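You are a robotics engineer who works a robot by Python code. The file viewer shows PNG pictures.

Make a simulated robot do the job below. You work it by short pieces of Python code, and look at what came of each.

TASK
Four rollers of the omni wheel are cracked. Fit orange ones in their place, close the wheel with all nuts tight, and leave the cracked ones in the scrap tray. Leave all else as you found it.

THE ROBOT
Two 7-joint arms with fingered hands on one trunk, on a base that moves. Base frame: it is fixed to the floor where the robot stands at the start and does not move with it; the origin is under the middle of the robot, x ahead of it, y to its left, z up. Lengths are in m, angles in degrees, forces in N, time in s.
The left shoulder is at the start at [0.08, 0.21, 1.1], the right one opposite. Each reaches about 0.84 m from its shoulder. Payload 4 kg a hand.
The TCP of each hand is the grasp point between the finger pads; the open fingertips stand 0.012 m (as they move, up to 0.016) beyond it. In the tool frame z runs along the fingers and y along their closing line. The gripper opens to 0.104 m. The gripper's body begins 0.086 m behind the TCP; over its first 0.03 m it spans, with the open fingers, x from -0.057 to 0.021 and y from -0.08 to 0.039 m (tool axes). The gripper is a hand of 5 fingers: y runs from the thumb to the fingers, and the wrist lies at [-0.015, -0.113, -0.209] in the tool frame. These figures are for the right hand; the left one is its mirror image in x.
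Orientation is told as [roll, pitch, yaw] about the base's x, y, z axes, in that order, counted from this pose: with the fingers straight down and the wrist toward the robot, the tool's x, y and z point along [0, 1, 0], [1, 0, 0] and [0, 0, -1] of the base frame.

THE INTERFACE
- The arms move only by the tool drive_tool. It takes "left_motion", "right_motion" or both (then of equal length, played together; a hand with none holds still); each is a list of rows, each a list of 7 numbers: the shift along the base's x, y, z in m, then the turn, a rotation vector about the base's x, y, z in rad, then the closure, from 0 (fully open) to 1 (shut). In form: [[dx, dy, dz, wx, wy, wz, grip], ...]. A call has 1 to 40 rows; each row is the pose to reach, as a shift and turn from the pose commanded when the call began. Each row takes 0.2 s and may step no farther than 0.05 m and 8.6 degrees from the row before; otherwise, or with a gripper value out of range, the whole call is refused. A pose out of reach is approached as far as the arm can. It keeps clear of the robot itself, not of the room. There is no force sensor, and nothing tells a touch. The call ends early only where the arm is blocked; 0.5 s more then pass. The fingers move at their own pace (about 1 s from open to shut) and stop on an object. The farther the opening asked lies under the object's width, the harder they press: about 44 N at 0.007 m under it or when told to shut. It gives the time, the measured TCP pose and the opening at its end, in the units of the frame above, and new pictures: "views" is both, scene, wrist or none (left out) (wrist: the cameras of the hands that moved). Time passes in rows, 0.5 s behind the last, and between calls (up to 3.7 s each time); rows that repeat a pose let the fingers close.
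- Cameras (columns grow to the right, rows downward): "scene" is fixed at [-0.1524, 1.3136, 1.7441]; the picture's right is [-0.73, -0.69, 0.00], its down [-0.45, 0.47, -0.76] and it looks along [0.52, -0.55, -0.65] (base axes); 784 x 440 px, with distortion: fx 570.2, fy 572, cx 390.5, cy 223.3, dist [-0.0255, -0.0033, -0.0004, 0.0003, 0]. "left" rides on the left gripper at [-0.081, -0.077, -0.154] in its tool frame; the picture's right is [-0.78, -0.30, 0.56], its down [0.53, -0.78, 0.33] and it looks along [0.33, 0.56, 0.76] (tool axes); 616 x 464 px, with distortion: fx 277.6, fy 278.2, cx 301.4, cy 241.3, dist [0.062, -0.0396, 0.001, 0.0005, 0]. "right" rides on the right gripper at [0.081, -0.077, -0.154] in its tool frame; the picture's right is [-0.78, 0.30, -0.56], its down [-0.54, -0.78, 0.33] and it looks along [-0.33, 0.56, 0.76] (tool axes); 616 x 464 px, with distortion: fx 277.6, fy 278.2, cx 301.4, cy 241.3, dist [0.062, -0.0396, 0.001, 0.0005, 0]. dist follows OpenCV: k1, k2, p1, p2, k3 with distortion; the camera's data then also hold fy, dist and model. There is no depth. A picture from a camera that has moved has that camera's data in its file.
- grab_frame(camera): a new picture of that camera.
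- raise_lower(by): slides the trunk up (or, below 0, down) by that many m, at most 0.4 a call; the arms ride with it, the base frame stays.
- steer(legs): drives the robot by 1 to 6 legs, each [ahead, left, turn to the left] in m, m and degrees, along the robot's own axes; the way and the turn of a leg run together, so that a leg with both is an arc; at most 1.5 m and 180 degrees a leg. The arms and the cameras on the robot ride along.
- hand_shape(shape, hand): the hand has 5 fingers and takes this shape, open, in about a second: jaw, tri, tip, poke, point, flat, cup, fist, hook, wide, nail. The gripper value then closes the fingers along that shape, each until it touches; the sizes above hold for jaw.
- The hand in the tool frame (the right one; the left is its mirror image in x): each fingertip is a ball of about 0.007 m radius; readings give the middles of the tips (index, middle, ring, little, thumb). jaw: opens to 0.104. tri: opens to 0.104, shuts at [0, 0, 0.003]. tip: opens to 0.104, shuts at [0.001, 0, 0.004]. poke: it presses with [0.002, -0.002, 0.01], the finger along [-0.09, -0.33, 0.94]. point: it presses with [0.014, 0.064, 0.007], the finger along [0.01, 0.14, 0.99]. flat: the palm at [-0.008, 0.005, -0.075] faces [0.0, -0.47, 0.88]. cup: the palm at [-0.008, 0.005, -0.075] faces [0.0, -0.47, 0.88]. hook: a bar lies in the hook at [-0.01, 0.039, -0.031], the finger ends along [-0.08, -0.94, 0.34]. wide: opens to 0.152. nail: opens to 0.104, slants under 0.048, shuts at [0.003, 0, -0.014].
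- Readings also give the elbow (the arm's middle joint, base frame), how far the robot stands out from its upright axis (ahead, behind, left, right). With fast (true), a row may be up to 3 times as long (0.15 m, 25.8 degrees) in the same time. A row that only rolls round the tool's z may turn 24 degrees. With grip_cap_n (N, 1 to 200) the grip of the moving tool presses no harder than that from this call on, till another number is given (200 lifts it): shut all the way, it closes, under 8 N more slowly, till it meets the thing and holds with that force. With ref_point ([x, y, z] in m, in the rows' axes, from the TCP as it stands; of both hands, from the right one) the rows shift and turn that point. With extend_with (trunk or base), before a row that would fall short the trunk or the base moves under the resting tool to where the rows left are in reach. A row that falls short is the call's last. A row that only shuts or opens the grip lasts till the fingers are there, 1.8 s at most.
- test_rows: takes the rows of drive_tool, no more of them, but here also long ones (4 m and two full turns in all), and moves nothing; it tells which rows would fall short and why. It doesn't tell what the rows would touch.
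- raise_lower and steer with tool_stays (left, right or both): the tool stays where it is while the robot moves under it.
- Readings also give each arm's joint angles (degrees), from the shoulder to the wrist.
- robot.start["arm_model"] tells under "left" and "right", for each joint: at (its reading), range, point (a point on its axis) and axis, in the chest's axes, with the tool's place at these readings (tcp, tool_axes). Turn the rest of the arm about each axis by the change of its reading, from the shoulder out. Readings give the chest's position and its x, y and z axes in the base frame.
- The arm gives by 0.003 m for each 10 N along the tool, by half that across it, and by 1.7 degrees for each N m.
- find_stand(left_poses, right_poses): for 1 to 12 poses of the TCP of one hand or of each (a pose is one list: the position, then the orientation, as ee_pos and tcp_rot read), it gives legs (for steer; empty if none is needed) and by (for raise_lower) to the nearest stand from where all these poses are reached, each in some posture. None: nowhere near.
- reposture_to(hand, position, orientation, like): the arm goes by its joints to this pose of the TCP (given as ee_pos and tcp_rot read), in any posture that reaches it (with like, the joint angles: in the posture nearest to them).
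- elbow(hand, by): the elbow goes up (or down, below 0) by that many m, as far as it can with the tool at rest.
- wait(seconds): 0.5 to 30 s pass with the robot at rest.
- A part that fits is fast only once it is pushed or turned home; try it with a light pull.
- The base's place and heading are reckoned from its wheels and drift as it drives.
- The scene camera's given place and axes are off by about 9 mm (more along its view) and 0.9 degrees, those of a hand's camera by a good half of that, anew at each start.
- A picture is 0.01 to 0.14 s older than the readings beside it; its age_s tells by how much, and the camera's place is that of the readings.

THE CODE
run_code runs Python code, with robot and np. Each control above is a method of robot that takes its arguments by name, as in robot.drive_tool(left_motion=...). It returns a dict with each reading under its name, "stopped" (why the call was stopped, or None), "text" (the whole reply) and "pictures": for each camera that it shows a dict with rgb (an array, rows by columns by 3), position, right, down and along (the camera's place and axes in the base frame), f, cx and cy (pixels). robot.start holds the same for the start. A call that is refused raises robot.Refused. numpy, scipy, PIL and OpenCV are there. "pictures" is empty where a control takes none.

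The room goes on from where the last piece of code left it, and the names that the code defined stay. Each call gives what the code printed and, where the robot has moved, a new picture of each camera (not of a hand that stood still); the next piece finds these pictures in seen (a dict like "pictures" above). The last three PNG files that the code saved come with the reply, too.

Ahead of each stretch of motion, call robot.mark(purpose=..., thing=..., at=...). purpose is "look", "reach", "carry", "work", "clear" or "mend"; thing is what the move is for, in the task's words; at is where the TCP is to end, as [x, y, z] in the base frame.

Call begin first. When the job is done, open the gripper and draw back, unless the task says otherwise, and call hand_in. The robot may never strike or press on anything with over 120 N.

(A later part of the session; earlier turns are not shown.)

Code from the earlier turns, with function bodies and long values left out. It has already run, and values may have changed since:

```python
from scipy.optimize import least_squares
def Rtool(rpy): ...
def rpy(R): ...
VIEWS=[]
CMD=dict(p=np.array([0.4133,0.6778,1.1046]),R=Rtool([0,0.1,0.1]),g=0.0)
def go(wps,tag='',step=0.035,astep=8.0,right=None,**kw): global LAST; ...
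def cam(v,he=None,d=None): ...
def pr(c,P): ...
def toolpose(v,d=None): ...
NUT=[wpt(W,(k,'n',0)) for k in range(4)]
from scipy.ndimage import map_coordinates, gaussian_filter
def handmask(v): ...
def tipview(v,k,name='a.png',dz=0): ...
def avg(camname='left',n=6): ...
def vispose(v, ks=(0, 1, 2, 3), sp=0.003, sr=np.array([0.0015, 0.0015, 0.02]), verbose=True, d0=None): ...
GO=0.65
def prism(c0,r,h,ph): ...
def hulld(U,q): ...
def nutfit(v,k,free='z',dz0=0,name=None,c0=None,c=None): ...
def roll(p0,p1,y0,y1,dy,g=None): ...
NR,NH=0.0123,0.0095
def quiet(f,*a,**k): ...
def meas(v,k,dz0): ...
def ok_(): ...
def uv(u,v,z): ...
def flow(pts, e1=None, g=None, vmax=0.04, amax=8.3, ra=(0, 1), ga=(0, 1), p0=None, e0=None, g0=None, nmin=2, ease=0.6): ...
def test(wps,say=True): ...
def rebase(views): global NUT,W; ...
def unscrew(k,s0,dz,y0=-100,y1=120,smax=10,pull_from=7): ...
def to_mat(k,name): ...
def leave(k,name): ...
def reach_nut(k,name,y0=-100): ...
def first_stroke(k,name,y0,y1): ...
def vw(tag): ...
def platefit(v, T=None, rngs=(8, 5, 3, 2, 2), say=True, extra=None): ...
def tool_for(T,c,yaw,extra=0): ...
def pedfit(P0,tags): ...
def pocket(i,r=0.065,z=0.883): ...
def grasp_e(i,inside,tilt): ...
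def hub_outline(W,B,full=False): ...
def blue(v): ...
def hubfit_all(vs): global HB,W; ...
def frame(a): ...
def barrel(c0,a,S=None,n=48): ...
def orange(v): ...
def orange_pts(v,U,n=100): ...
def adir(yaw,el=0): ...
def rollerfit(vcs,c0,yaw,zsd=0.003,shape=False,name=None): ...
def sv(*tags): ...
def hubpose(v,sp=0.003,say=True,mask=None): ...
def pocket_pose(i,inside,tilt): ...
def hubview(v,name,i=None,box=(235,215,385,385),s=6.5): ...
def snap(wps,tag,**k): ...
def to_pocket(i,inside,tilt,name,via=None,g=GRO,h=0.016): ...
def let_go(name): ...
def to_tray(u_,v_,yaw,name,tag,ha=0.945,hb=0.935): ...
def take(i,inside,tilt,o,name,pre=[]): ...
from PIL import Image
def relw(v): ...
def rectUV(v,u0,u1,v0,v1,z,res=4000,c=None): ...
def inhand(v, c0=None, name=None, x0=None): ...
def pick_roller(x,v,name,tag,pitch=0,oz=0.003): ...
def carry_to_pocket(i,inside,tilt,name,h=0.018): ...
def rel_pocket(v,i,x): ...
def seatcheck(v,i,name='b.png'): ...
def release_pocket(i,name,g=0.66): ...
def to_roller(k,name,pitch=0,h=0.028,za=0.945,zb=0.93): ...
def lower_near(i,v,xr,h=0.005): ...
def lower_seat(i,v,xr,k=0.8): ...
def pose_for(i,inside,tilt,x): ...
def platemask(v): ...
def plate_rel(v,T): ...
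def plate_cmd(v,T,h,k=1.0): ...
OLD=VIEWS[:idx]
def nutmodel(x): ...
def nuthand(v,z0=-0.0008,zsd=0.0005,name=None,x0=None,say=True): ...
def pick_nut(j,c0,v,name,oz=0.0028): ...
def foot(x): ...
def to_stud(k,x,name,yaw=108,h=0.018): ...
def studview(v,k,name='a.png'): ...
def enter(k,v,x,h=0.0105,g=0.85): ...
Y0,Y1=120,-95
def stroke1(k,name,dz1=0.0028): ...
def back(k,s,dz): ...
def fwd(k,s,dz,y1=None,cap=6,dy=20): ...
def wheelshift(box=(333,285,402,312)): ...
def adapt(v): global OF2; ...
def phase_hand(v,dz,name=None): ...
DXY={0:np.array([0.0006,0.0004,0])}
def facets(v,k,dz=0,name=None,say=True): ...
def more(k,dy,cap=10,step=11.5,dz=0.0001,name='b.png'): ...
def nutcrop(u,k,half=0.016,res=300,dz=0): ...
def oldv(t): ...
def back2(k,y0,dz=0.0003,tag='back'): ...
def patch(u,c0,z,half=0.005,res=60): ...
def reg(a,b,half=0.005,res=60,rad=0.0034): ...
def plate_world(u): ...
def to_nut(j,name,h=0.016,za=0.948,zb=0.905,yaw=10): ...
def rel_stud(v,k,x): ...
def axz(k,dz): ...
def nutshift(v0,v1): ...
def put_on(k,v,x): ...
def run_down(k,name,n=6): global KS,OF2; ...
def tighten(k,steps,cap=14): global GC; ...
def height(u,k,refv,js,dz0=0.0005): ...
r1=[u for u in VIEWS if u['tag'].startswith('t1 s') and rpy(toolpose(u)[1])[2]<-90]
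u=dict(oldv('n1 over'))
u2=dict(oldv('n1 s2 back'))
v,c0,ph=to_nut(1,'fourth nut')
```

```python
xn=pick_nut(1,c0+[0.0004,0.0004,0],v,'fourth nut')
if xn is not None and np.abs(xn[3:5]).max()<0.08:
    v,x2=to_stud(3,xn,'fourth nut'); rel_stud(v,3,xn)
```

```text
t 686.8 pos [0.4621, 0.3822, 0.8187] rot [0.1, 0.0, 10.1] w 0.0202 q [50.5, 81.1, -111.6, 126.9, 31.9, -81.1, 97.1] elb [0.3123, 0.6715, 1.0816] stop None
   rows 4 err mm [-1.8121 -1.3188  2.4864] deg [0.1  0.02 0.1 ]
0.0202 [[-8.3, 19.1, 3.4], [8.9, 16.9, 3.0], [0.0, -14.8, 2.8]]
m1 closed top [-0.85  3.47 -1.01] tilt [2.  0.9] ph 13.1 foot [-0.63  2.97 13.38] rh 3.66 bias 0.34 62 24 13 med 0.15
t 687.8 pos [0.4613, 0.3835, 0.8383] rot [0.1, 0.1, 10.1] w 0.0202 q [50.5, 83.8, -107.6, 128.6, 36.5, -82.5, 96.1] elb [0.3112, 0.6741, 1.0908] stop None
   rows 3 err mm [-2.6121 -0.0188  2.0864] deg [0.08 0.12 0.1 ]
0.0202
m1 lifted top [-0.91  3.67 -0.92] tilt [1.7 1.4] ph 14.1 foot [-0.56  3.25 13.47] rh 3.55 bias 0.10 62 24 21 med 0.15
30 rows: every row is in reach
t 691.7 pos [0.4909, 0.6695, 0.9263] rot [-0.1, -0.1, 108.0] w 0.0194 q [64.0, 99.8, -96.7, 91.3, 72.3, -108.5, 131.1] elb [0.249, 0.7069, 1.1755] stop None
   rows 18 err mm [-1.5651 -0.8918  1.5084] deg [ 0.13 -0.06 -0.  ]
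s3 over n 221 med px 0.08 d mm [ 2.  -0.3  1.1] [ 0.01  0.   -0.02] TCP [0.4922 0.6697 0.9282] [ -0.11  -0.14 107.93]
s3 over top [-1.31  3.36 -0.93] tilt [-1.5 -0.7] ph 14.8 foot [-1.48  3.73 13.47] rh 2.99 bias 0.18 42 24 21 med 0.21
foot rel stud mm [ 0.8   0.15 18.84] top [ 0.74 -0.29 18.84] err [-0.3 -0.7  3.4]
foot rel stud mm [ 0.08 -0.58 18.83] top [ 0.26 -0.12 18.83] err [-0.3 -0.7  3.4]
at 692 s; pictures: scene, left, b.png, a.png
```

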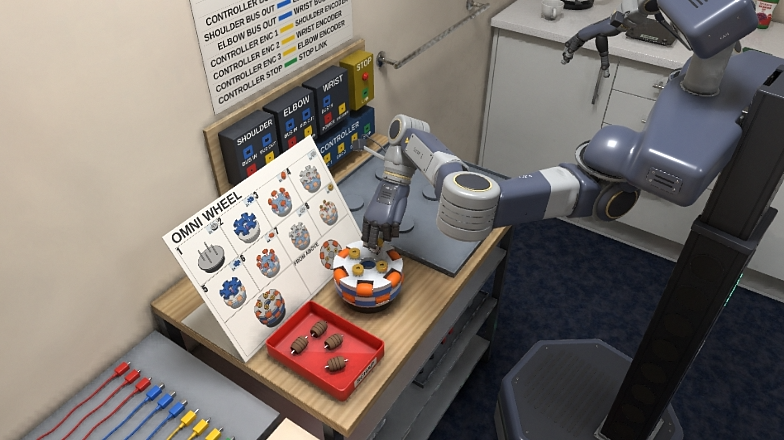

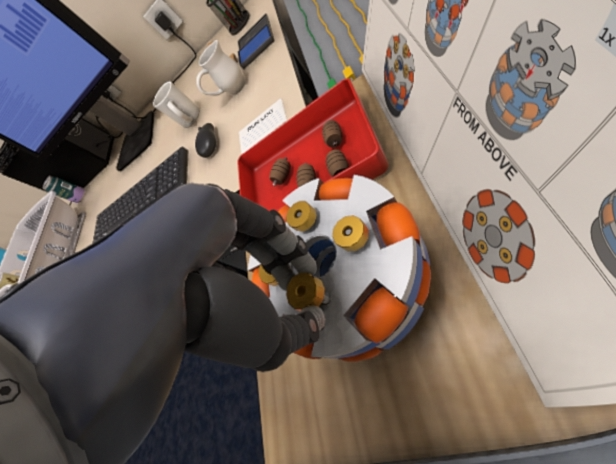

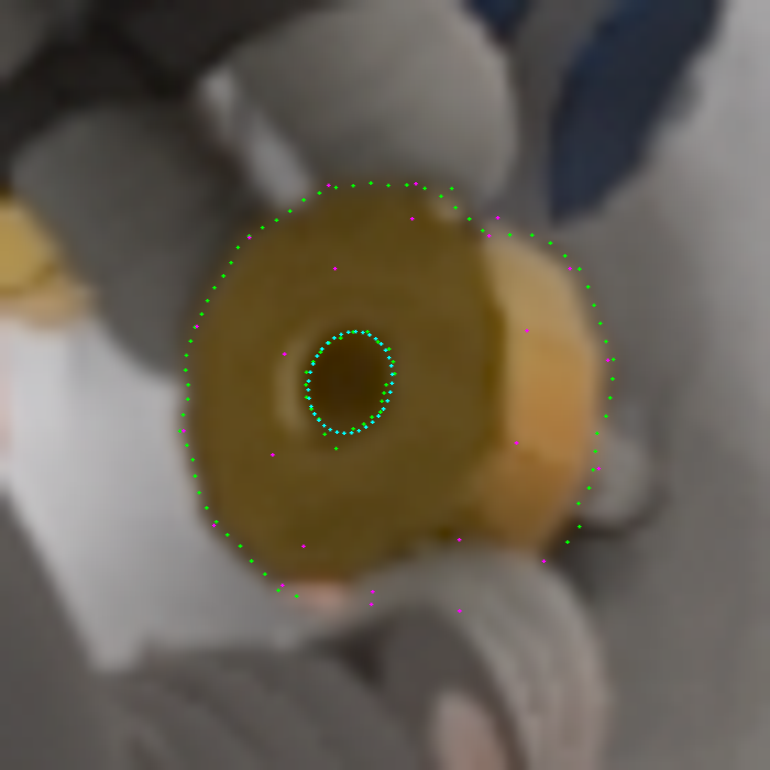

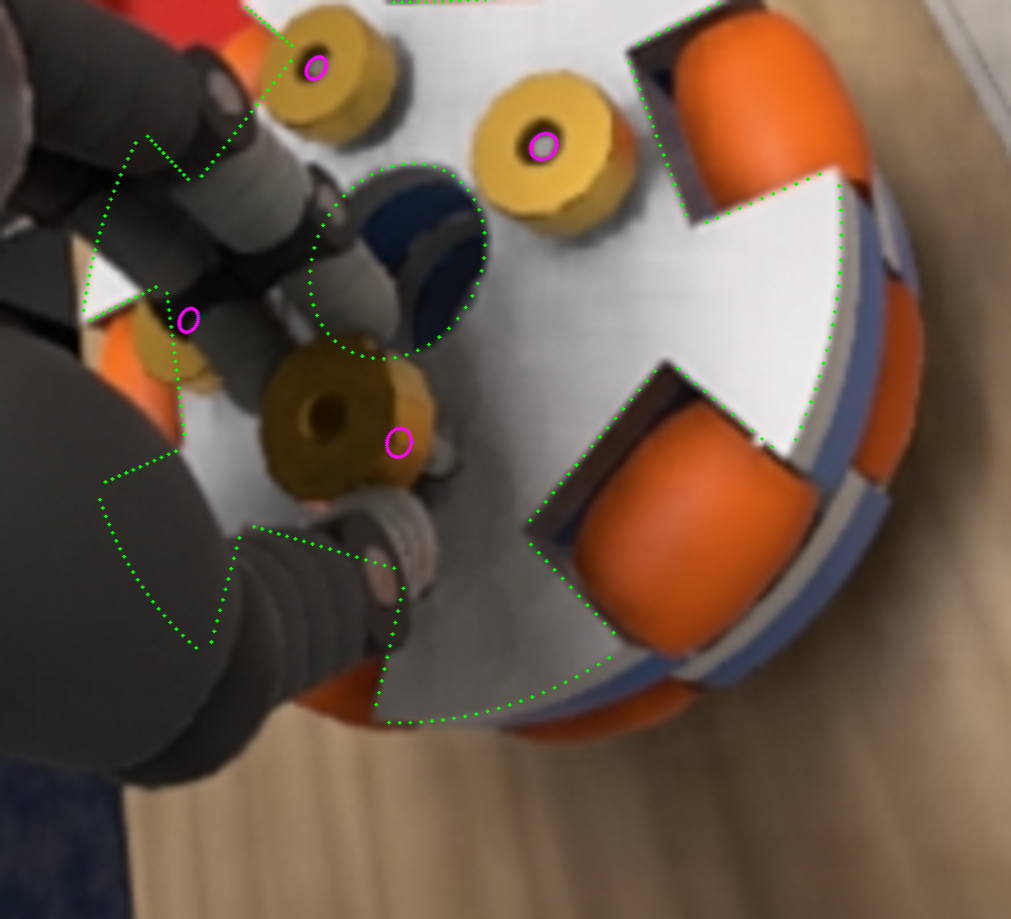

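```python
xn=np.r_[-0.001,0.0035,-0.00095,np.radians(0.5),np.radians(0.5),np.radians(14.5)]
v,good=put_on(3,v,xn)
```

```text
foot rel stud mm [ 0.34 -0.37 18.86] top [ 0.4  -0.25 18.86] err [-0.3 -0.7  3.4]
t 693.1 pos [0.4915, 0.6717, 0.9179] rot [0.0, -0.1, 108.3] w 0.0189 q [63.6, 99.4, -99.1, 91.1, 72.5, -106.6, 132.5] elb [0.2535, 0.7055, 1.1815] stop None
   rows 4 err mm [-0.6795  0.9959  2.467 ] deg [0.1  0.03 0.3 ]
s3 enter top [-1.29  3.19 -0.97] tilt [-0.5  0.1] ph 13.3 foot [-1.26  3.32 13.43] rh 2.80 bias 0.30 44 21 18 med 0.17
foot rel stud mm [0.11 0.09 8.86] top [0.18 0.21 8.86] err [-0.2 -0.6  2.8]
   nut shift px [-0.02 -0.07]
foot rel stud mm [0.11 0.09 8.86] top [0.18 0.21 8.86] err [-0.2 -0.6  2.8]
t 694.2 pos [0.49, 0.6705, 0.9149] rot [0.0, -0.2, 108.3] w 0.0185 q [63.3, 101.5, -101.2, 91.1, 74.6, -104.8, 133.1] elb [0.2545, 0.7027, 1.1857] stop None
   rows 3 err mm [-2.116  -0.153   5.0264] deg [0.19 0.06 0.3 ]
s3 down top [-1.51  2.7  -0.97] tilt [-4.   1.6] ph 13.4 foot [-1.1   3.71 13.39] rh 3.27 bias 0.33 42 20 18 med 0.16
foot rel stud mm [-0.08  0.24  3.86] top [0.01 0.35 3.86] err [-0.3 -0.4  3.3]
   nut shift px [0.17 0.43]
at 694 s; pictures: scene, left, b.png, a.png
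```

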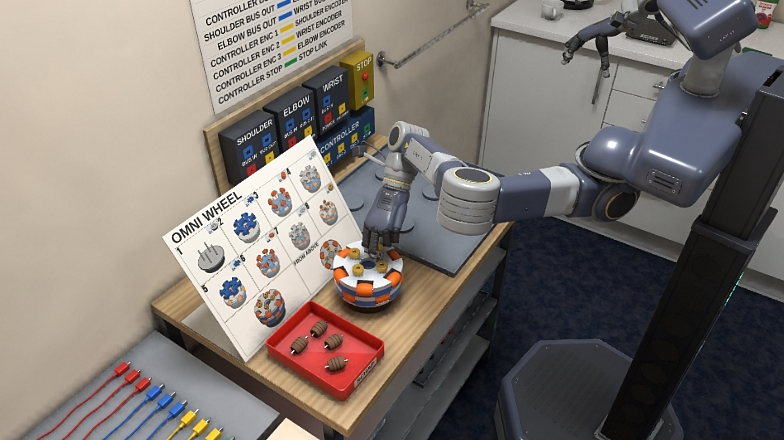

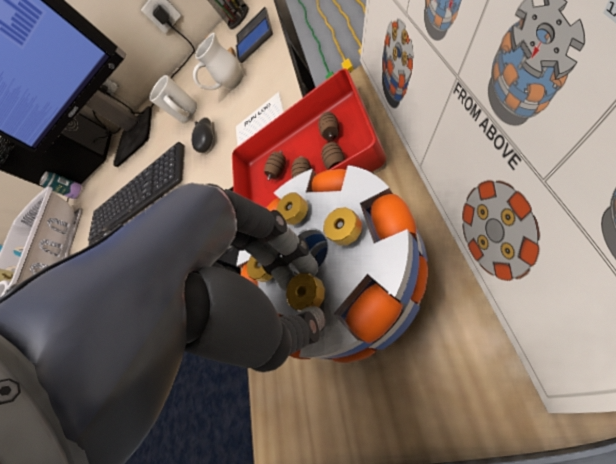

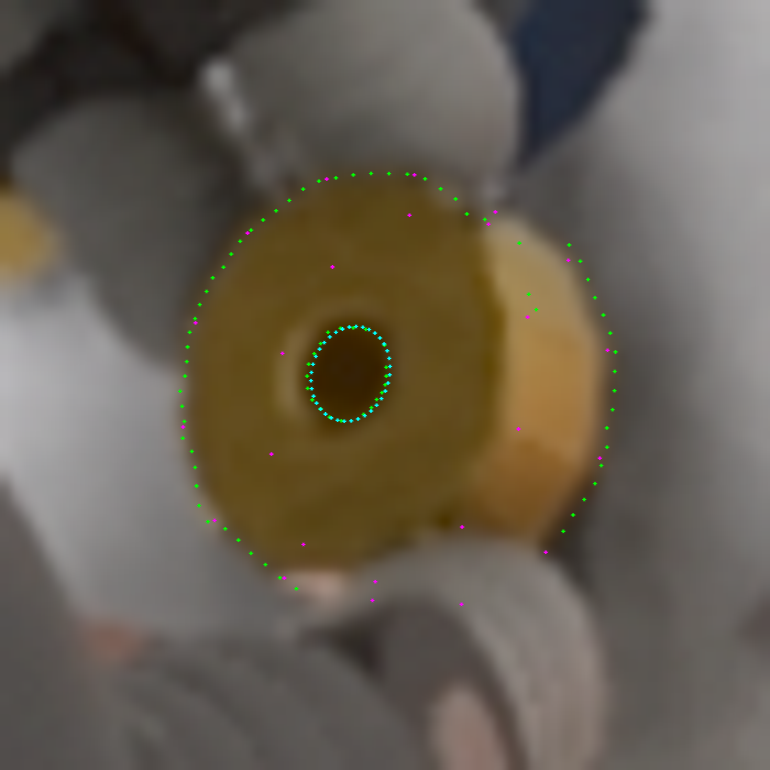

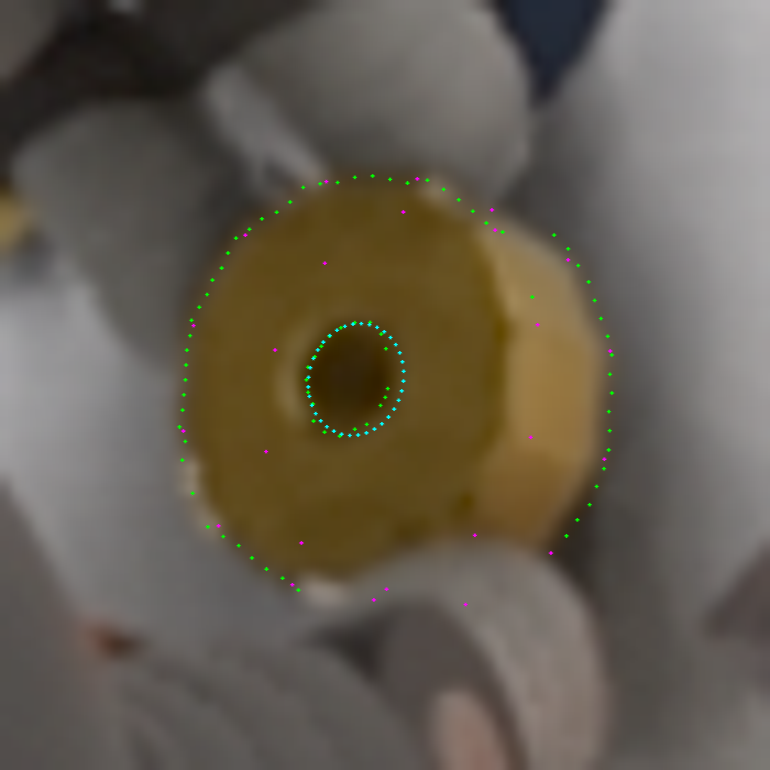

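```python
def stroke1(k,name,dz1=0.0028):
    robot.mark(purpose='work',thing='screw on '+name,at=[float(a) for a in NUT[k]])
    y0=rpy(CMD['R'])[2]; p=CMD['p'].copy(); q=axz(k,dz1); off=Rtool([0,0,y0]).T@(q-p); off[2]=0
    ys=np.r_[y0-8,y0-16,y0-24,np.linspace(y0-24,Y1,11)[1:]]; wps=[]
    for j,y in enumerate(ys):
        f=max(0.25,1-(j+1)/7); t=q-Rtool([0,0,y])@off*f; t[2]=p[2]+(q[2]-p[2])*min(1,(j+1)/5); wps.append((t,[0,0,y],None,None,24))
    print((np.linalg.norm(np.diff([p]+[w[0] for w in wps],axis=0),axis=1)*1e3).round(1))
    v=quiet(go,wps,'t%d s1'%k); return v,meas(v,k,dz1)
if test(roll(CMD['p'],CMD['p'],108,-95,20)+roll(CMD['p'],CMD['p'],-95,120,22)):
    v,hs=run_down(3,'fourth nut'); tipview(v,3,'a.png',0.0005); wheelshift()
```

```text
21 rows: every row is in reach
[0.7 0.6 0.6 0.7 0.6 0.3 0.3 0.3 0.3 0.3 0.3 0.3 0.3]
t3 s1          t 697.3 dz 4.18 ph 14.6 nut-in-tool [-0.   1.6 -2. ] err [-0.3  0.4  2.5] d [ 0.2 -0.1] 0.29 rad [17.3 18.  18. ] thx 0.1 yaw -94.8  
   facets t3 s1 phase 14.1 q 0.40
t3 s2 back     t 701.2 dz 3.18 ph 19.1 nut-in-tool [-0.   0.9 -0.3] err [ 0.1 -0.9  2.8] d [ 1.9 -1.2] 0.00 rad [25.6 25.1 26.9] thx 0.3 yaw 120.2  
t3 s2          t 704.8 dz 3.64 ph 20.3 nut-in-tool [-0.2 -0.  -1.8] err [ 0.  -0.4  2.5] d [ 1.1 -0.1] 0.10 rad [17.5 17.3 17.9] thx -0.8 yaw -94.8  
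   facets t3 s2 phase 16.7 q 0.35
t3 s3 back     t 708.8 dz 2.88 ph 18.4 nut-in-tool [ 0.9  1.3 -1. ] err [ 1.3 -1.   2.5] d [ 2.3 -1.6] -0.40 rad [25.8 25.1 28.7] thx 0.1 yaw 120.2  
t3 s3          t 712.6 dz 2.88 ph 20.7 nut-in-tool [ 1.   0.6 -1.6] err [-0.6  0.2  2.4] d [ 0.7 -0. ] 0.08 rad [18.2 17.3 17.1] thx 0.6 yaw -94.9  
   facets t3 s3 phase 16.2 q 0.39
t3 s4 back     t 716.5 dz 2.05 ph 17.5 nut-in-tool [1.5 0.4 0.3] err [1.5 0.2 3.4] d [ 1.3 -1.2] -0.00 rad [27.2 25.5 25.9] thx -0.1 yaw 120.2  
t3 s4          t 720.2 dz 2.35 ph 20.4 nut-in-tool [ 0.4 -0.1 -1.7] err [ 0.  -0.   2.6] d [ 0.  -0.3] 0.24 rad [18.5 18.9 17.5] thx -0.1 yaw -94.8  
   facets t3 s4 phase 20.1 q 0.45
t3 s5 back     t 723.9 dz 1.51 ph 21.5 nut-in-tool [1.4 0.6 0.2] err [1.8 0.2 3.6] d [ 1.7 -1.3] -0.18 rad [26.6 24.9 26.2] thx -0.4 yaw 120.1  
t3 s5          t 727.5 dz 1.93 ph 20.9 nut-in-tool [ 0.2 -0.  -2.3] err [0.5 0.1 2.4] d [0.8 0.5] 0.19 rad [17.8 17.5 17.5] thx 0.7 yaw -94.8  
   facets t3 s5 phase 17.5 q 0.50
t3 s6 back     t 731.2 dz 0.82 ph 17.7 nut-in-tool [1.3 0.7 0.2] err [2.2 0.2 3.6] d [ 1.3 -1.4] -0.08 rad [26.3 26.3 26.9] thx -0.3 yaw 120.2  
t3 s6          t 734.8 dz 1.46 ph 20.2 nut-in-tool [ 0.7 -0.  -2.6] err [0.4 0.2 2.2] d [1.3 0. ] 0.27 rad [17.7 17.3 18.1] thx 0.1 yaw -95.0  
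   facets t3 s6 phase 20.1 q 0.38
wheel shift px (1 px ~ 2.2 mm) [array([-0.23,  0.16]), array([-0.21,  0.25])]
at 735 s; pictures: scene, left, a.png
```

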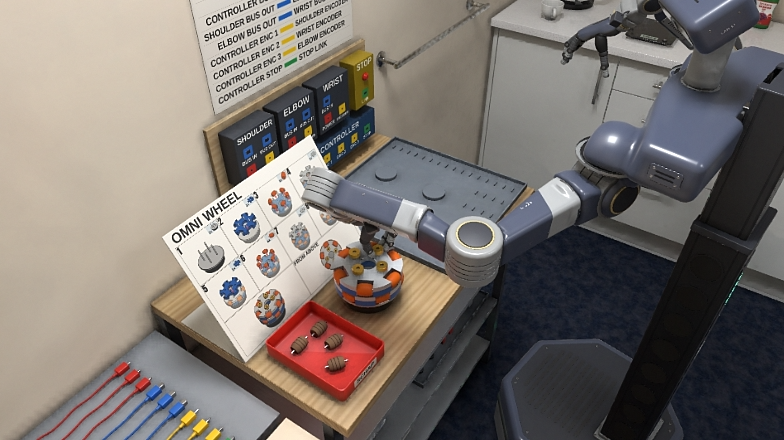

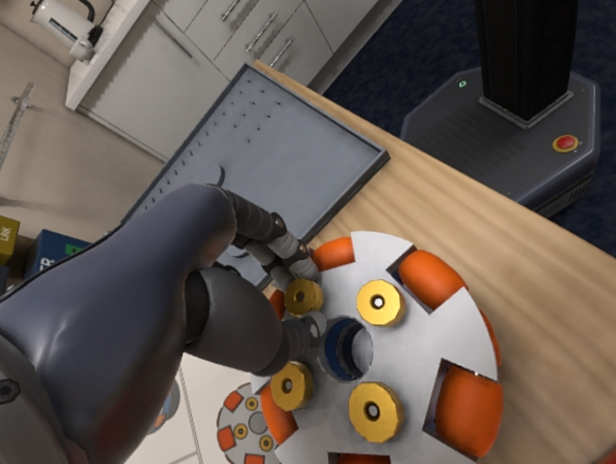

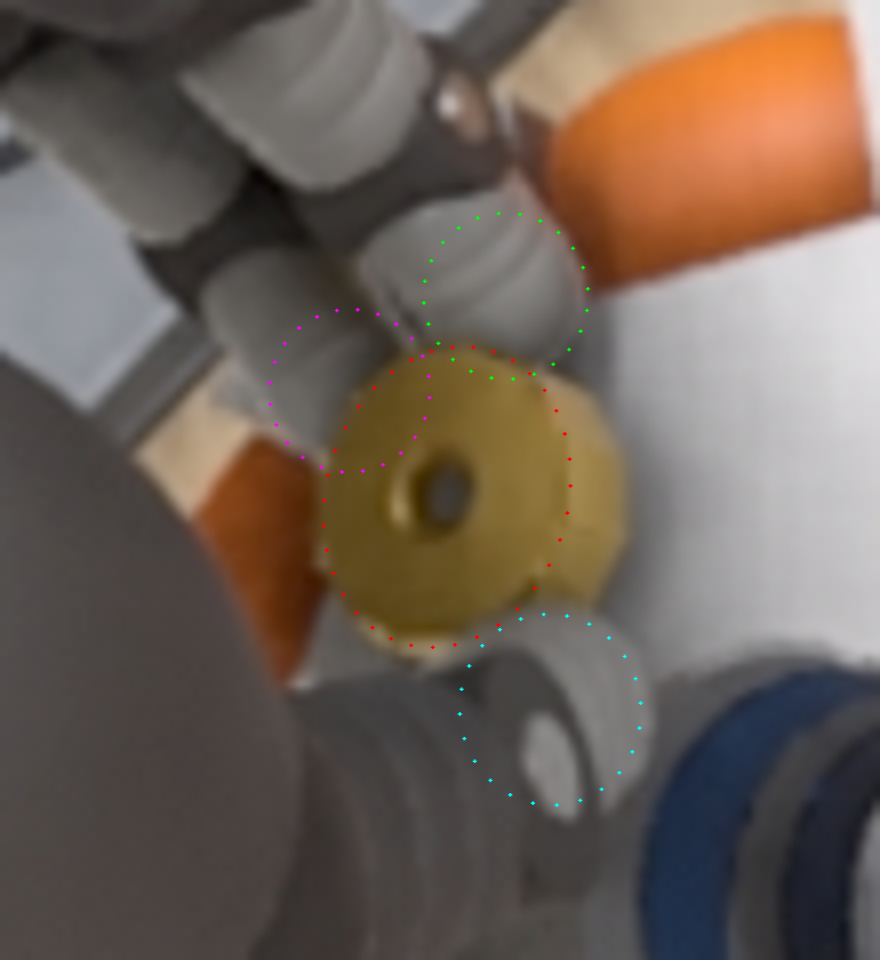

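```python
v,_=back(3,7,0.0006); adapt(v); facets(v,3,0.0006)
GC=0.85; v,dz=fwd(3,7,0.0003,cap=16,dy=15); GC=0.84; adapt(v); v['rgb']=avg(n=6); facets(v,3); tipview(v,3,'a.png'); wheelshift()
for u in [u for u in VIEWS if u['tag'].startswith('t3 s') and rpy(toolpose(u)[1])[2]<-90]: print(u['tag'],round((quiet(nutfit,u,3,dz0=0.0015)[0][2]-0.9103)*1e3,2))
```

```text
t3 s7 back     t 738.5 dz 0.64 ph 17.8 nut-in-tool [1.1 1.  0.7] err [ 2.3 -0.   4.3] d [ 1.4 -1. ] -0.23 rad [25.1 25.3 26.5] thx -0.1 yaw 120.0  
   facets t3 s7 back phase 19.9 q 0.48
t3 s7          t 742.8 dz 0.56 ph 18.2 nut-in-tool [ 0.   0.1 -1.9] err [1.3 0.3 2.5] d [ 1.  -0.4] -0.02 rad [16.4 16.5 17.6] thx 0.1 yaw -94.9  
   facets t3 s7 phase 16.2 q 0.28
wheel shift px (1 px ~ 2.2 mm) [array([-0.19,  0.15]), array([-0.14,  0.19])]
t3 s1 4.22
t3 s2 3.66
t3 s3 2.88
t3 s4 2.37
t3 s5 1.96
t3 s6 1.48
t3 s7 0.56
at 743 s; pictures: scene, a.png
```

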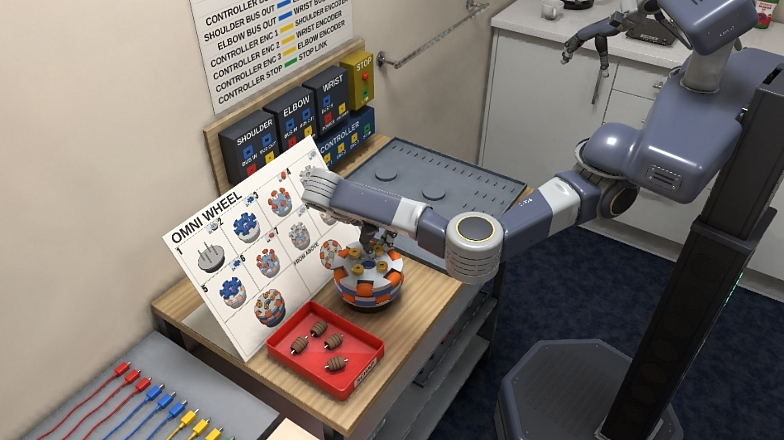

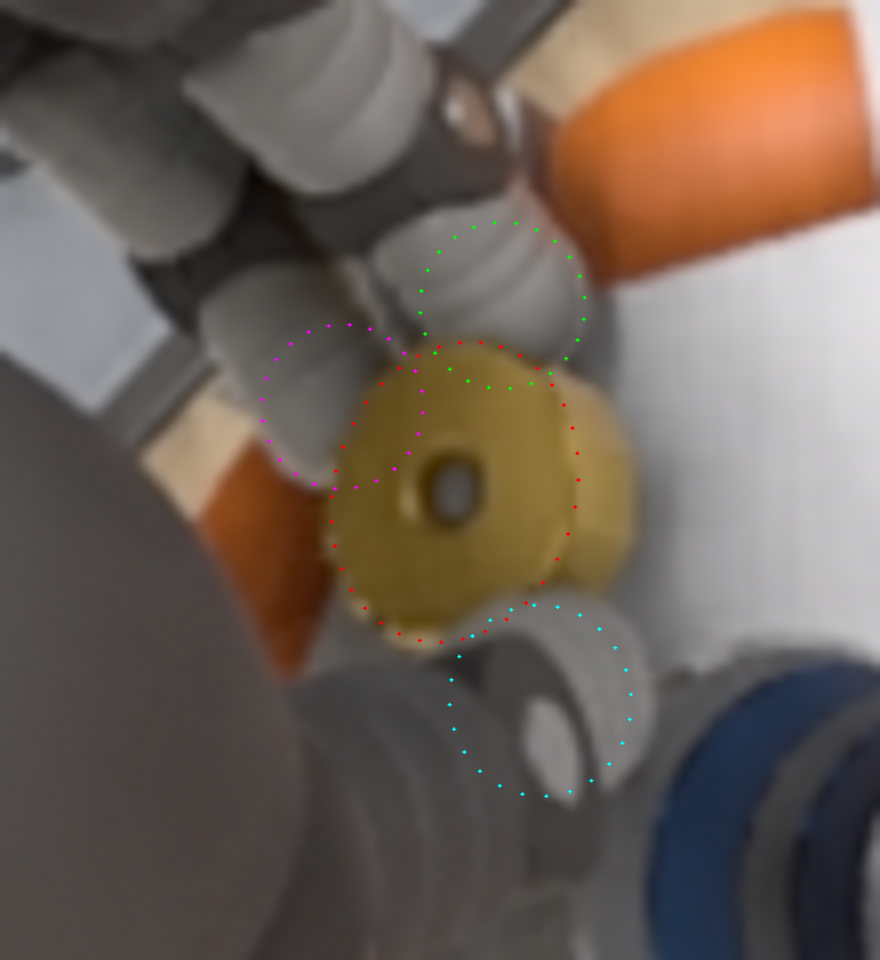

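```python
def apparent(u,k):
    c=cam(u); c0=NUT[k].copy(); U=pr(c,prism(c0,NR,NH,0)); u0=U.mean(0)
    if not(30<u0[0]<586 and 30<u0[1]<434): return None
    m=handmask(u); Ui=np.clip(U.round().astype(int),0,[615,463])
    if (m[Ui[:,1],Ui[:,0]]==0).mean()>0.0: return None
    a=np.asarray(u['rgb'],float); Y=gaussian_filter(np.minimum(a[...,0],a[...,1]*1.25)-a[...,2],0.4)/(gaussian_filter(a[...,1],0.4)+15)*100
    best=None; x=np.zeros(4)
    for rng in (4,2):
        U=pr(c,prism(c0+[x[0],x[1],0],NR,NH,x[2])); u0=U.mean(0); q=[]
        for t in np.linspace(0,2*np.pi,90,endpoint=False):
            d=np.array([np.cos(t),np.sin(t)]); s=np.arange(5,45,.2); r0=s[np.argmin(abs(hulld(U,u0+s[:,None]*d)))]; s=np.arange(r0-rng,r0+rng,.1); P=u0+s[:,None]*d
            g=-np.gradient(map_coordinates(Y,[P[:,1],P[:,0]],order=3,mode='nearest'),.1); j=np.argmax(g)
            if g[j]>5 and 0<j<len(s)-1: q.append(P[j])
        q=np.array(q)
        if len(q)<50: return None
        s=min([least_squares(lambda y:(hulld(pr(c,prism(c0+[y[0],y[1],0],NR,NH,y[2])),q)-y[3])/0.3,[x[0],x[1],ph,0],loss='cauchy',x_scale=[1e-3,1e-3,.1,1]) for ph in (0,.17,.35)],key=lambda s:s.cost); x=s.x
    w=c0-c['position']; return x[:2],w[:2]/-w[2],np.degrees(x[2])%30
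def tri_nut(k,us,nm):
    A=[];b=[];ph=[];S_=[]
    for u in us:
        r=apparent(u,k)
        if r is None: continue
        A+=[[1,0,r[1][0]],[0,1,r[1][1]]]; b+=list(r[0]); ph.append(r[2]); S_.append(r[1])
    if len(b)<4: print(nm,k,'too few'); return
    A=np.array(A);b=np.array(b); x=np.linalg.lstsq(A,b,rcond=None)[0]; r=b-A@x; sd=r.std()*np.sqrt(np.linalg.inv(A.T@A)[2,2])
    print(nm,'nut',k,'n',len(b)//2,'dxy',(x[:2]*1e3).round(2),'dz %.2f +- %.2f'%(x[2]*1e3,sd*1e3),'res %.2f'%(r.std()*1e3),'spread',np.ptp(S_,axis=0).round(2),'ph %.1f'%(np.degrees(np.angle(np.mean(np.exp(12j*np.radians(ph)))))/12%30))
def refit(us,ks):
    out=[]
    for u in us:
        u=dict(u); quiet(vispose,u,ks); out.append(u)
    return out
o2=refit([u for u in OLD if u['tag'].startswith('n2 s')],(0,1,2,3)); o3=refit([u for u in OLD if u['tag'].startswith('n3 s')],(0,1,3))
n3=[u for u in VIEWS if u['tag'].startswith('t3 ') and 'd' in u]; n1=[u for u in VIEWS if u['tag'].startswith('t1 ') and 'd' in u]; n2=[u for u in VIEWS if u['tag'].startswith('t2 ') and 'd' in u]
for k in (0,1,3): tri_nut(k,o2,'old, from N2')
for k in (0,1): tri_nut(k,o3,'old, from N3')
for k in (0,1): tri_nut(k,n3,'new, from N3')
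tri_nut(0,n2,'new, from N2'); tri_nut(0,n1+n3,'new, N1+N3'); tri_nut(2,n1+n3,'new, N1+N3')
```

```text
old, from N2 nut 0 n 7 dxy [0.1 0.2] dz 1.34 +- 0.13 res 0.02 spread [0.02 0.11] ph 8.7
old, from N2 nut 1 n 7 dxy [0.19 0.73] dz -0.65 +- 0.44 res 0.06 spread [0.03 0.11] ph 8.0
old, from N2 nut 3 n 7 dxy [-0.19  0.73] dz 1.06 +- 0.76 res 0.11 spread [0.03 0.12] ph 10.5
old, from N3 nut 0 n 7 dxy [-0.71  0.77] dz -1.49 +- 1.05 res 0.03 spread [0.03 0.03] ph 10.2
old, from N3 nut 1 n 13 dxy [0.74 0.51] dz -0.21 +- 0.06 res 0.14 spread [1.11 0.75] ph 8.9
new, from N3 nut 0 n 6 dxy [-1.78  1.49] dz -4.85 +- 1.54 res 0.03 spread [0.01 0.02] ph 0.3
new, from N3 nut 1 n 13 dxy [ 0.89 -0.39] dz -0.20 +- 0.06 res 0.15 spread [1.18 0.71] ph 25.4
new, from N2 nut 0 n 11 dxy [ 0.32 -0.16] dz -0.57 +- 0.12 res 0.16 spread [0.94 0.54] ph 3.0
new, N1+N3 nut 0 n 12 dxy [ 0.25 -0.51] dz -0.19 +- 0.17 res 0.23 spread [1.18 0.49] ph 1.5
new, N1+N3 nut 2 n 19 dxy [ 0.65 -0.17] dz -0.66 +- 0.13 res 0.18 spread [0.32 1.14] ph 12.5
at 743 s; pictures: none, as the robot has not moved
```

```python
DXY[3]=np.array([0.0003,-0.0002,0]); DXY[1]=np.array([0.0008,-0.0004,0]); DXY[2]=np.array([0.0006,-0.0002,0]); DXY[0]=np.array([0.0003,-0.0004,0])
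v,ph=back2(3,10,dz=0.0002)
v,ph=tighten(3,[45,15,15],cap=18)
```

```text
t3 back        t 745.8 dz 0.28 ph 14.5 nut-in-tool [ 1.1  1.8 -0.9] err [-0.4 -1.1  3. ] d [ 0.3 -0.3] -0.49 rad [25.1 24.9 28.7] thx 0.2 yaw 10.4  
   facets t3 back phase 10.8 q 0.39
t3 s7          t 748.5 dz 0.55 ph 16.8 nut-in-tool [ 0.2  1.7 -1.6] err [-1.   0.6  2.4] d [-0.4 -0.5] 0.21 rad [16.7 15.4 16.6] thx -3.4 yaw -34.8  
   facets t3 s7 phase 14.1 q 0.69
wheel shift px (1 px ~ 2.2 mm) [array([0.06, 0.17]), array([0.18, 0.1 ])]
   w 0.0187 [[-8.4, 16.0, 4.0], [8.8, 14.5, 2.9], [-3.4, -14.5, 2.2]]
t3 s7          t 749.2 dz 0.56 ph  2.7 nut-in-tool [ 0.2  1.8 -1.7] err [-0.8  1.   2.3] d [-0.4 -0.4] 0.62 rad [16.6 15.4 16.7] thx -2.3 yaw -49.5  
   facets t3 s7 phase 0.2 q 0.63
wheel shift px (1 px ~ 2.2 mm) [array([0.06, 0.23]), array([0.27, 0.07])]
   w 0.0188 [[-8.4, 16.0, 4.0], [8.8, 14.5, 2.9], [-2.3, -14.8, 1.7]]
t3 s7          t 750.0 dz 0.66 ph 17.7 nut-in-tool [ 0.3  1.6 -1.8] err [-0.4  1.2  2.3] d [-0.1 -0.7] 0.22 rad [16.8 15.5 16.6] thx -2.3 yaw -64.9  
   facets t3 s7 phase 16.6 q 0.51
wheel shift px (1 px ~ 2.2 mm) [array([0.07, 0.21]), array([0.2 , 0.18])]
   w 0.0191 [[-8.4, 16.0, 4.0], [8.8, 14.5, 2.9], [-2.3, -14.8, 1.7]]
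at 750 s; pictures: scene, left, c.png, b.png, a.png
```

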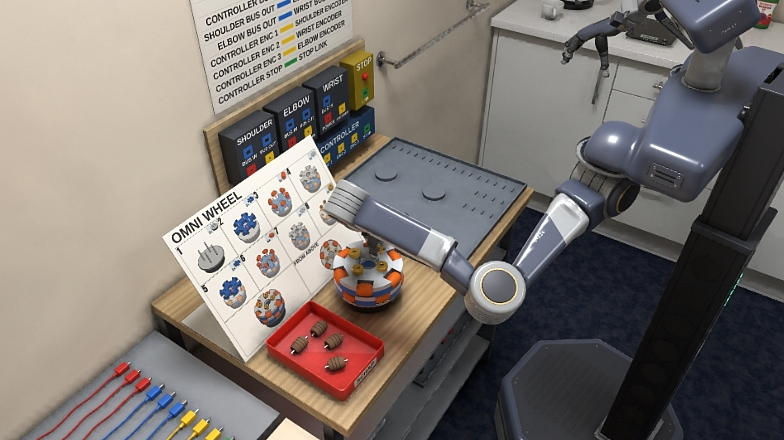

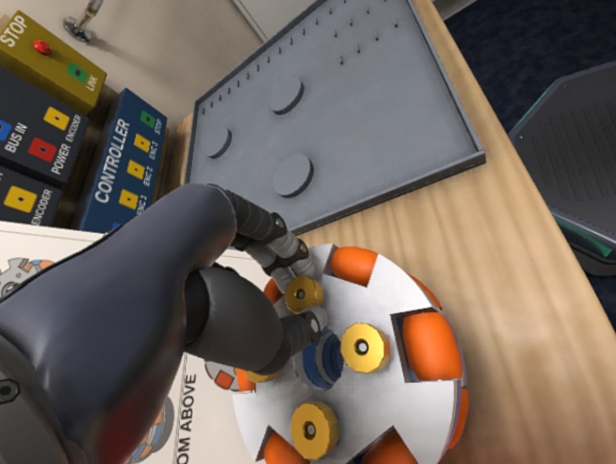

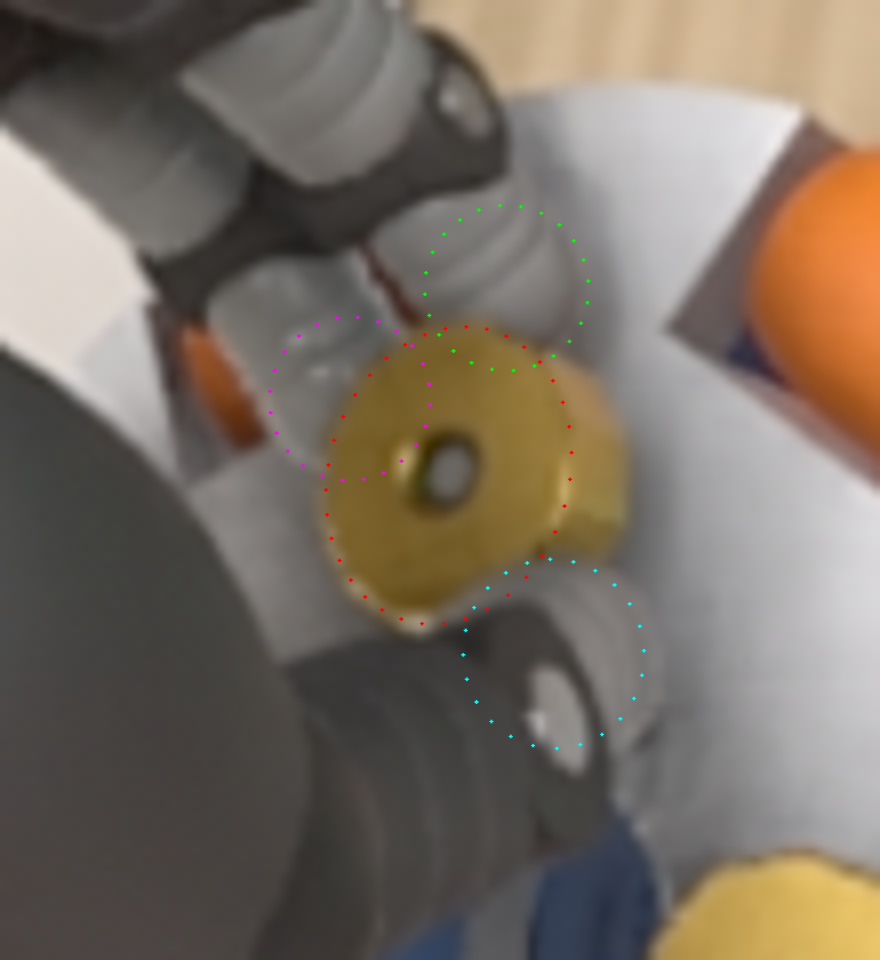

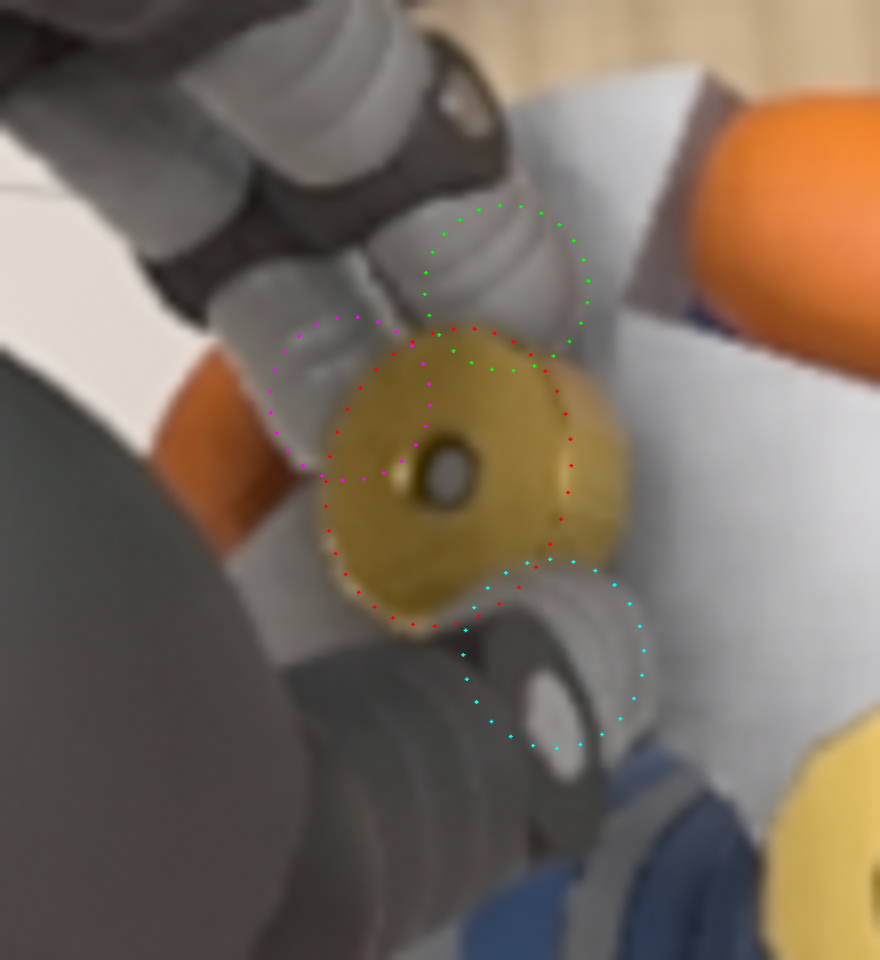

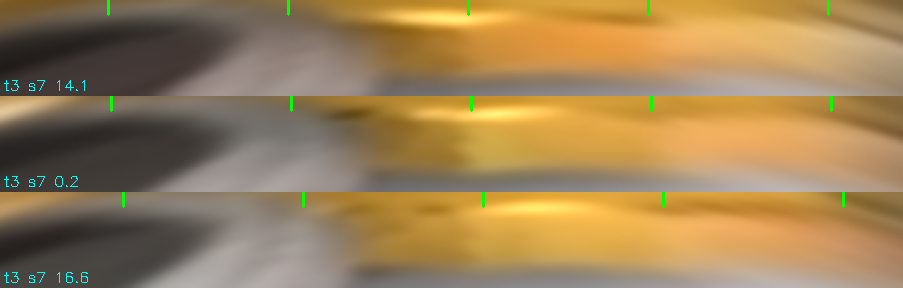

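```python
v,ph=tighten(3,[15,15],cap=18)
rs=[u for u in VIEWS if u['tag'].startswith('t3 s') and rpy(toolpose(u)[1])[2]<-90]
for u in rs[-3:]: print(u['tag'],round((quiet(nutfit,u,3,dz0=0.001)[0][2]-0.9103)*1e3,2))
Image.fromarray(np.vstack([np.hstack([nutcrop(u,3,half=0.016,res=360) for u in [oldv('n3 over')]+rs[-3:]]),np.hstack([nutcrop(u,3,half=0.007,res=360) for u in [oldv('n3 over')]+rs[-3:]])])).save('c.png')
```

```text
t3 s7          t 750.7 dz 0.64 ph  3.2 nut-in-tool [ 0.   1.5 -1.8] err [0.3 1.4 2.3] d [ 0.2 -0.7] 0.41 rad [16.7 15.7 18. ] thx -0.6 yaw -79.5  
   facets t3 s7 phase 2.8 q 0.38
wheel shift px (1 px ~ 2.2 mm) [array([-0.14,  0.14]), array([0.02, 0.3 ])]
   w 0.0191 [[-8.4, 16.0, 4.0], [8.8, 14.5, 2.9], [-0.6, -16.5, 2.0]]
t3 s7          t 751.5 dz 0.64 ph 19.3 nut-in-tool [ 0.   1.3 -1.8] err [0.6 1.1 2.2] d [0.  0.2] 0.09 rad [17.  15.7 17.8] thx -0.6 yaw -94.7  
   facets t3 s7 phase 20.3 q 0.62
wheel shift px (1 px ~ 2.2 mm) [array([-0.21,  0.17]), array([-0.24,  0.34])]
   w 0.019 [[-8.4, 16.0, 4.0], [9.4, 13.9, 3.0], [-0.6, -16.5, 2.0]]
t3 s6 1.48
t3 s7 0.58
t3 s7 0.65
at 751 s; pictures: scene, left, b.png, a.png, c.png
```

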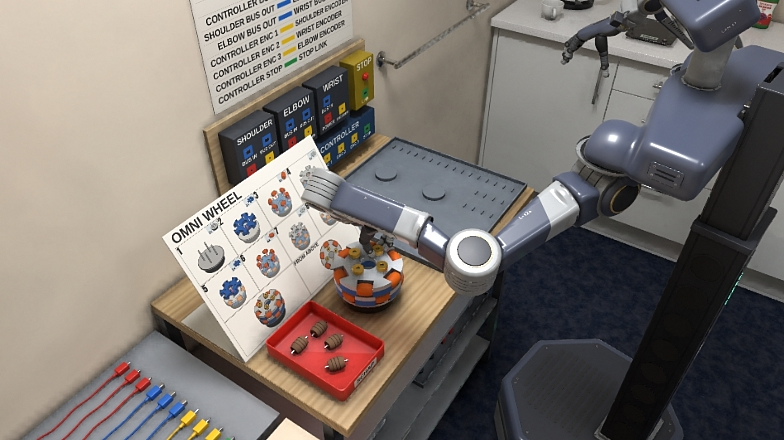

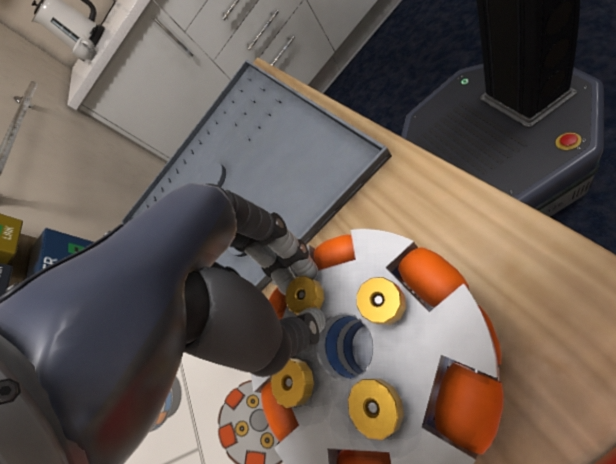

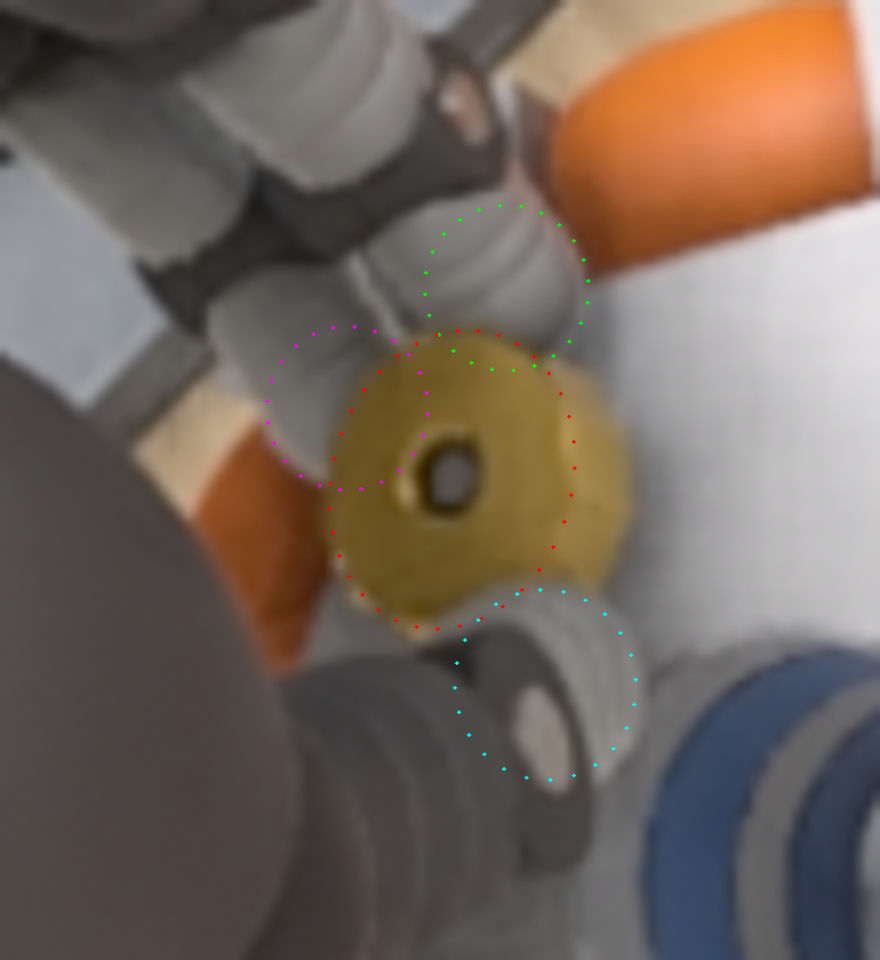

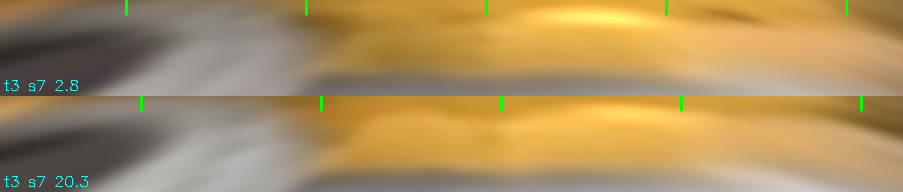

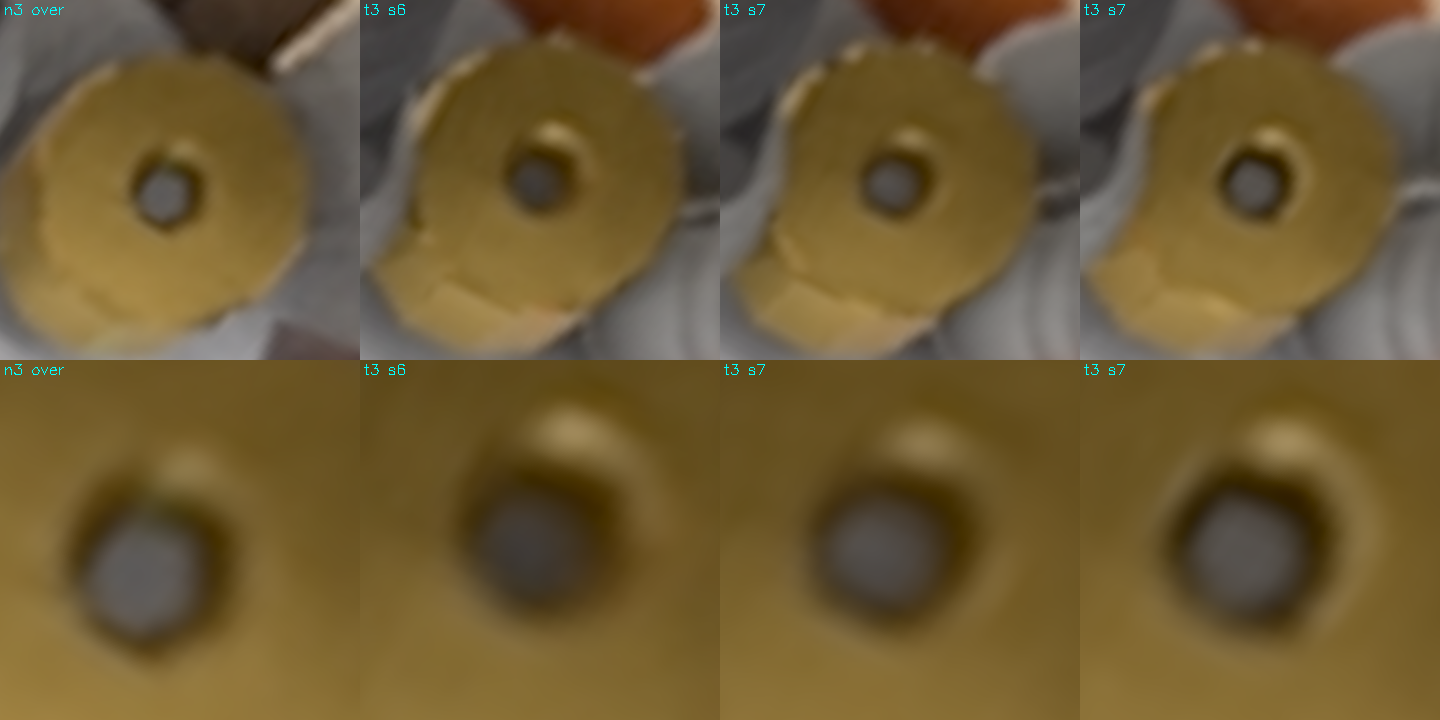

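```python
print('N2 phase from above',apparent(v,2)[2])
robot.mark(purpose='clear',thing='fourth nut',at=[float(x) for x in CMD['p']+[0,0,0.018]])
v=quiet(go,[(None,None,GO)],'t3 open'); meas(v,3,0.0002); v['rgb']=avg(n=6); facets(v,3)
robot.mark(purpose='reach',thing='second nut, to tighten it fully',at=[float(x) for x in NUT[2]])
p=CMD['p'].copy(); q=axz(2,0.0002); p1=p+[0,0,0.017]
wps=[(p+[0,0,0.007],None,None),(p1,None,None)]+flow([0.5*(p+q)+[0,0,0.024],q+[0,0,0.017]],[0,0,-32.5],p0=p1,vmax=0.012,ease=0.3)
if test(wps+[(q,None,None)]):
    v=quiet(go,wps,'t2 again'); meas(v,2,0); tipview(v,2,'a.png')
    for k in (0,1,3): print(k,apparent(v,k))
```

```text
N2 phase from above 12.990956866757505
t3 open        t 753.0 dz 0.58 ph 20.6 nut-in-tool [ 1.9  0.3 -1.2] err [-1.4  0.3  2.8] d [-0.1 -0.4] -0.11 rad [26.5 25.2 26.7] thx 0.4 yaw -94.6  
   facets t3 open phase 19.0 q 0.34
11 rows: every row is in reach
t2 again       t 755.5 dz 1.39 ph 14.0 nut-in-tool [ 1.5  0.6 14.4] err [-0.9 -1.1  2.4] d [ 0.1 -0.7] -0.11 rad [26.1 25.  27. ] thx 0.4 yaw -32.4  
0 None
1 None
3 None
at 755 s; pictures: scene, left, a.png
```

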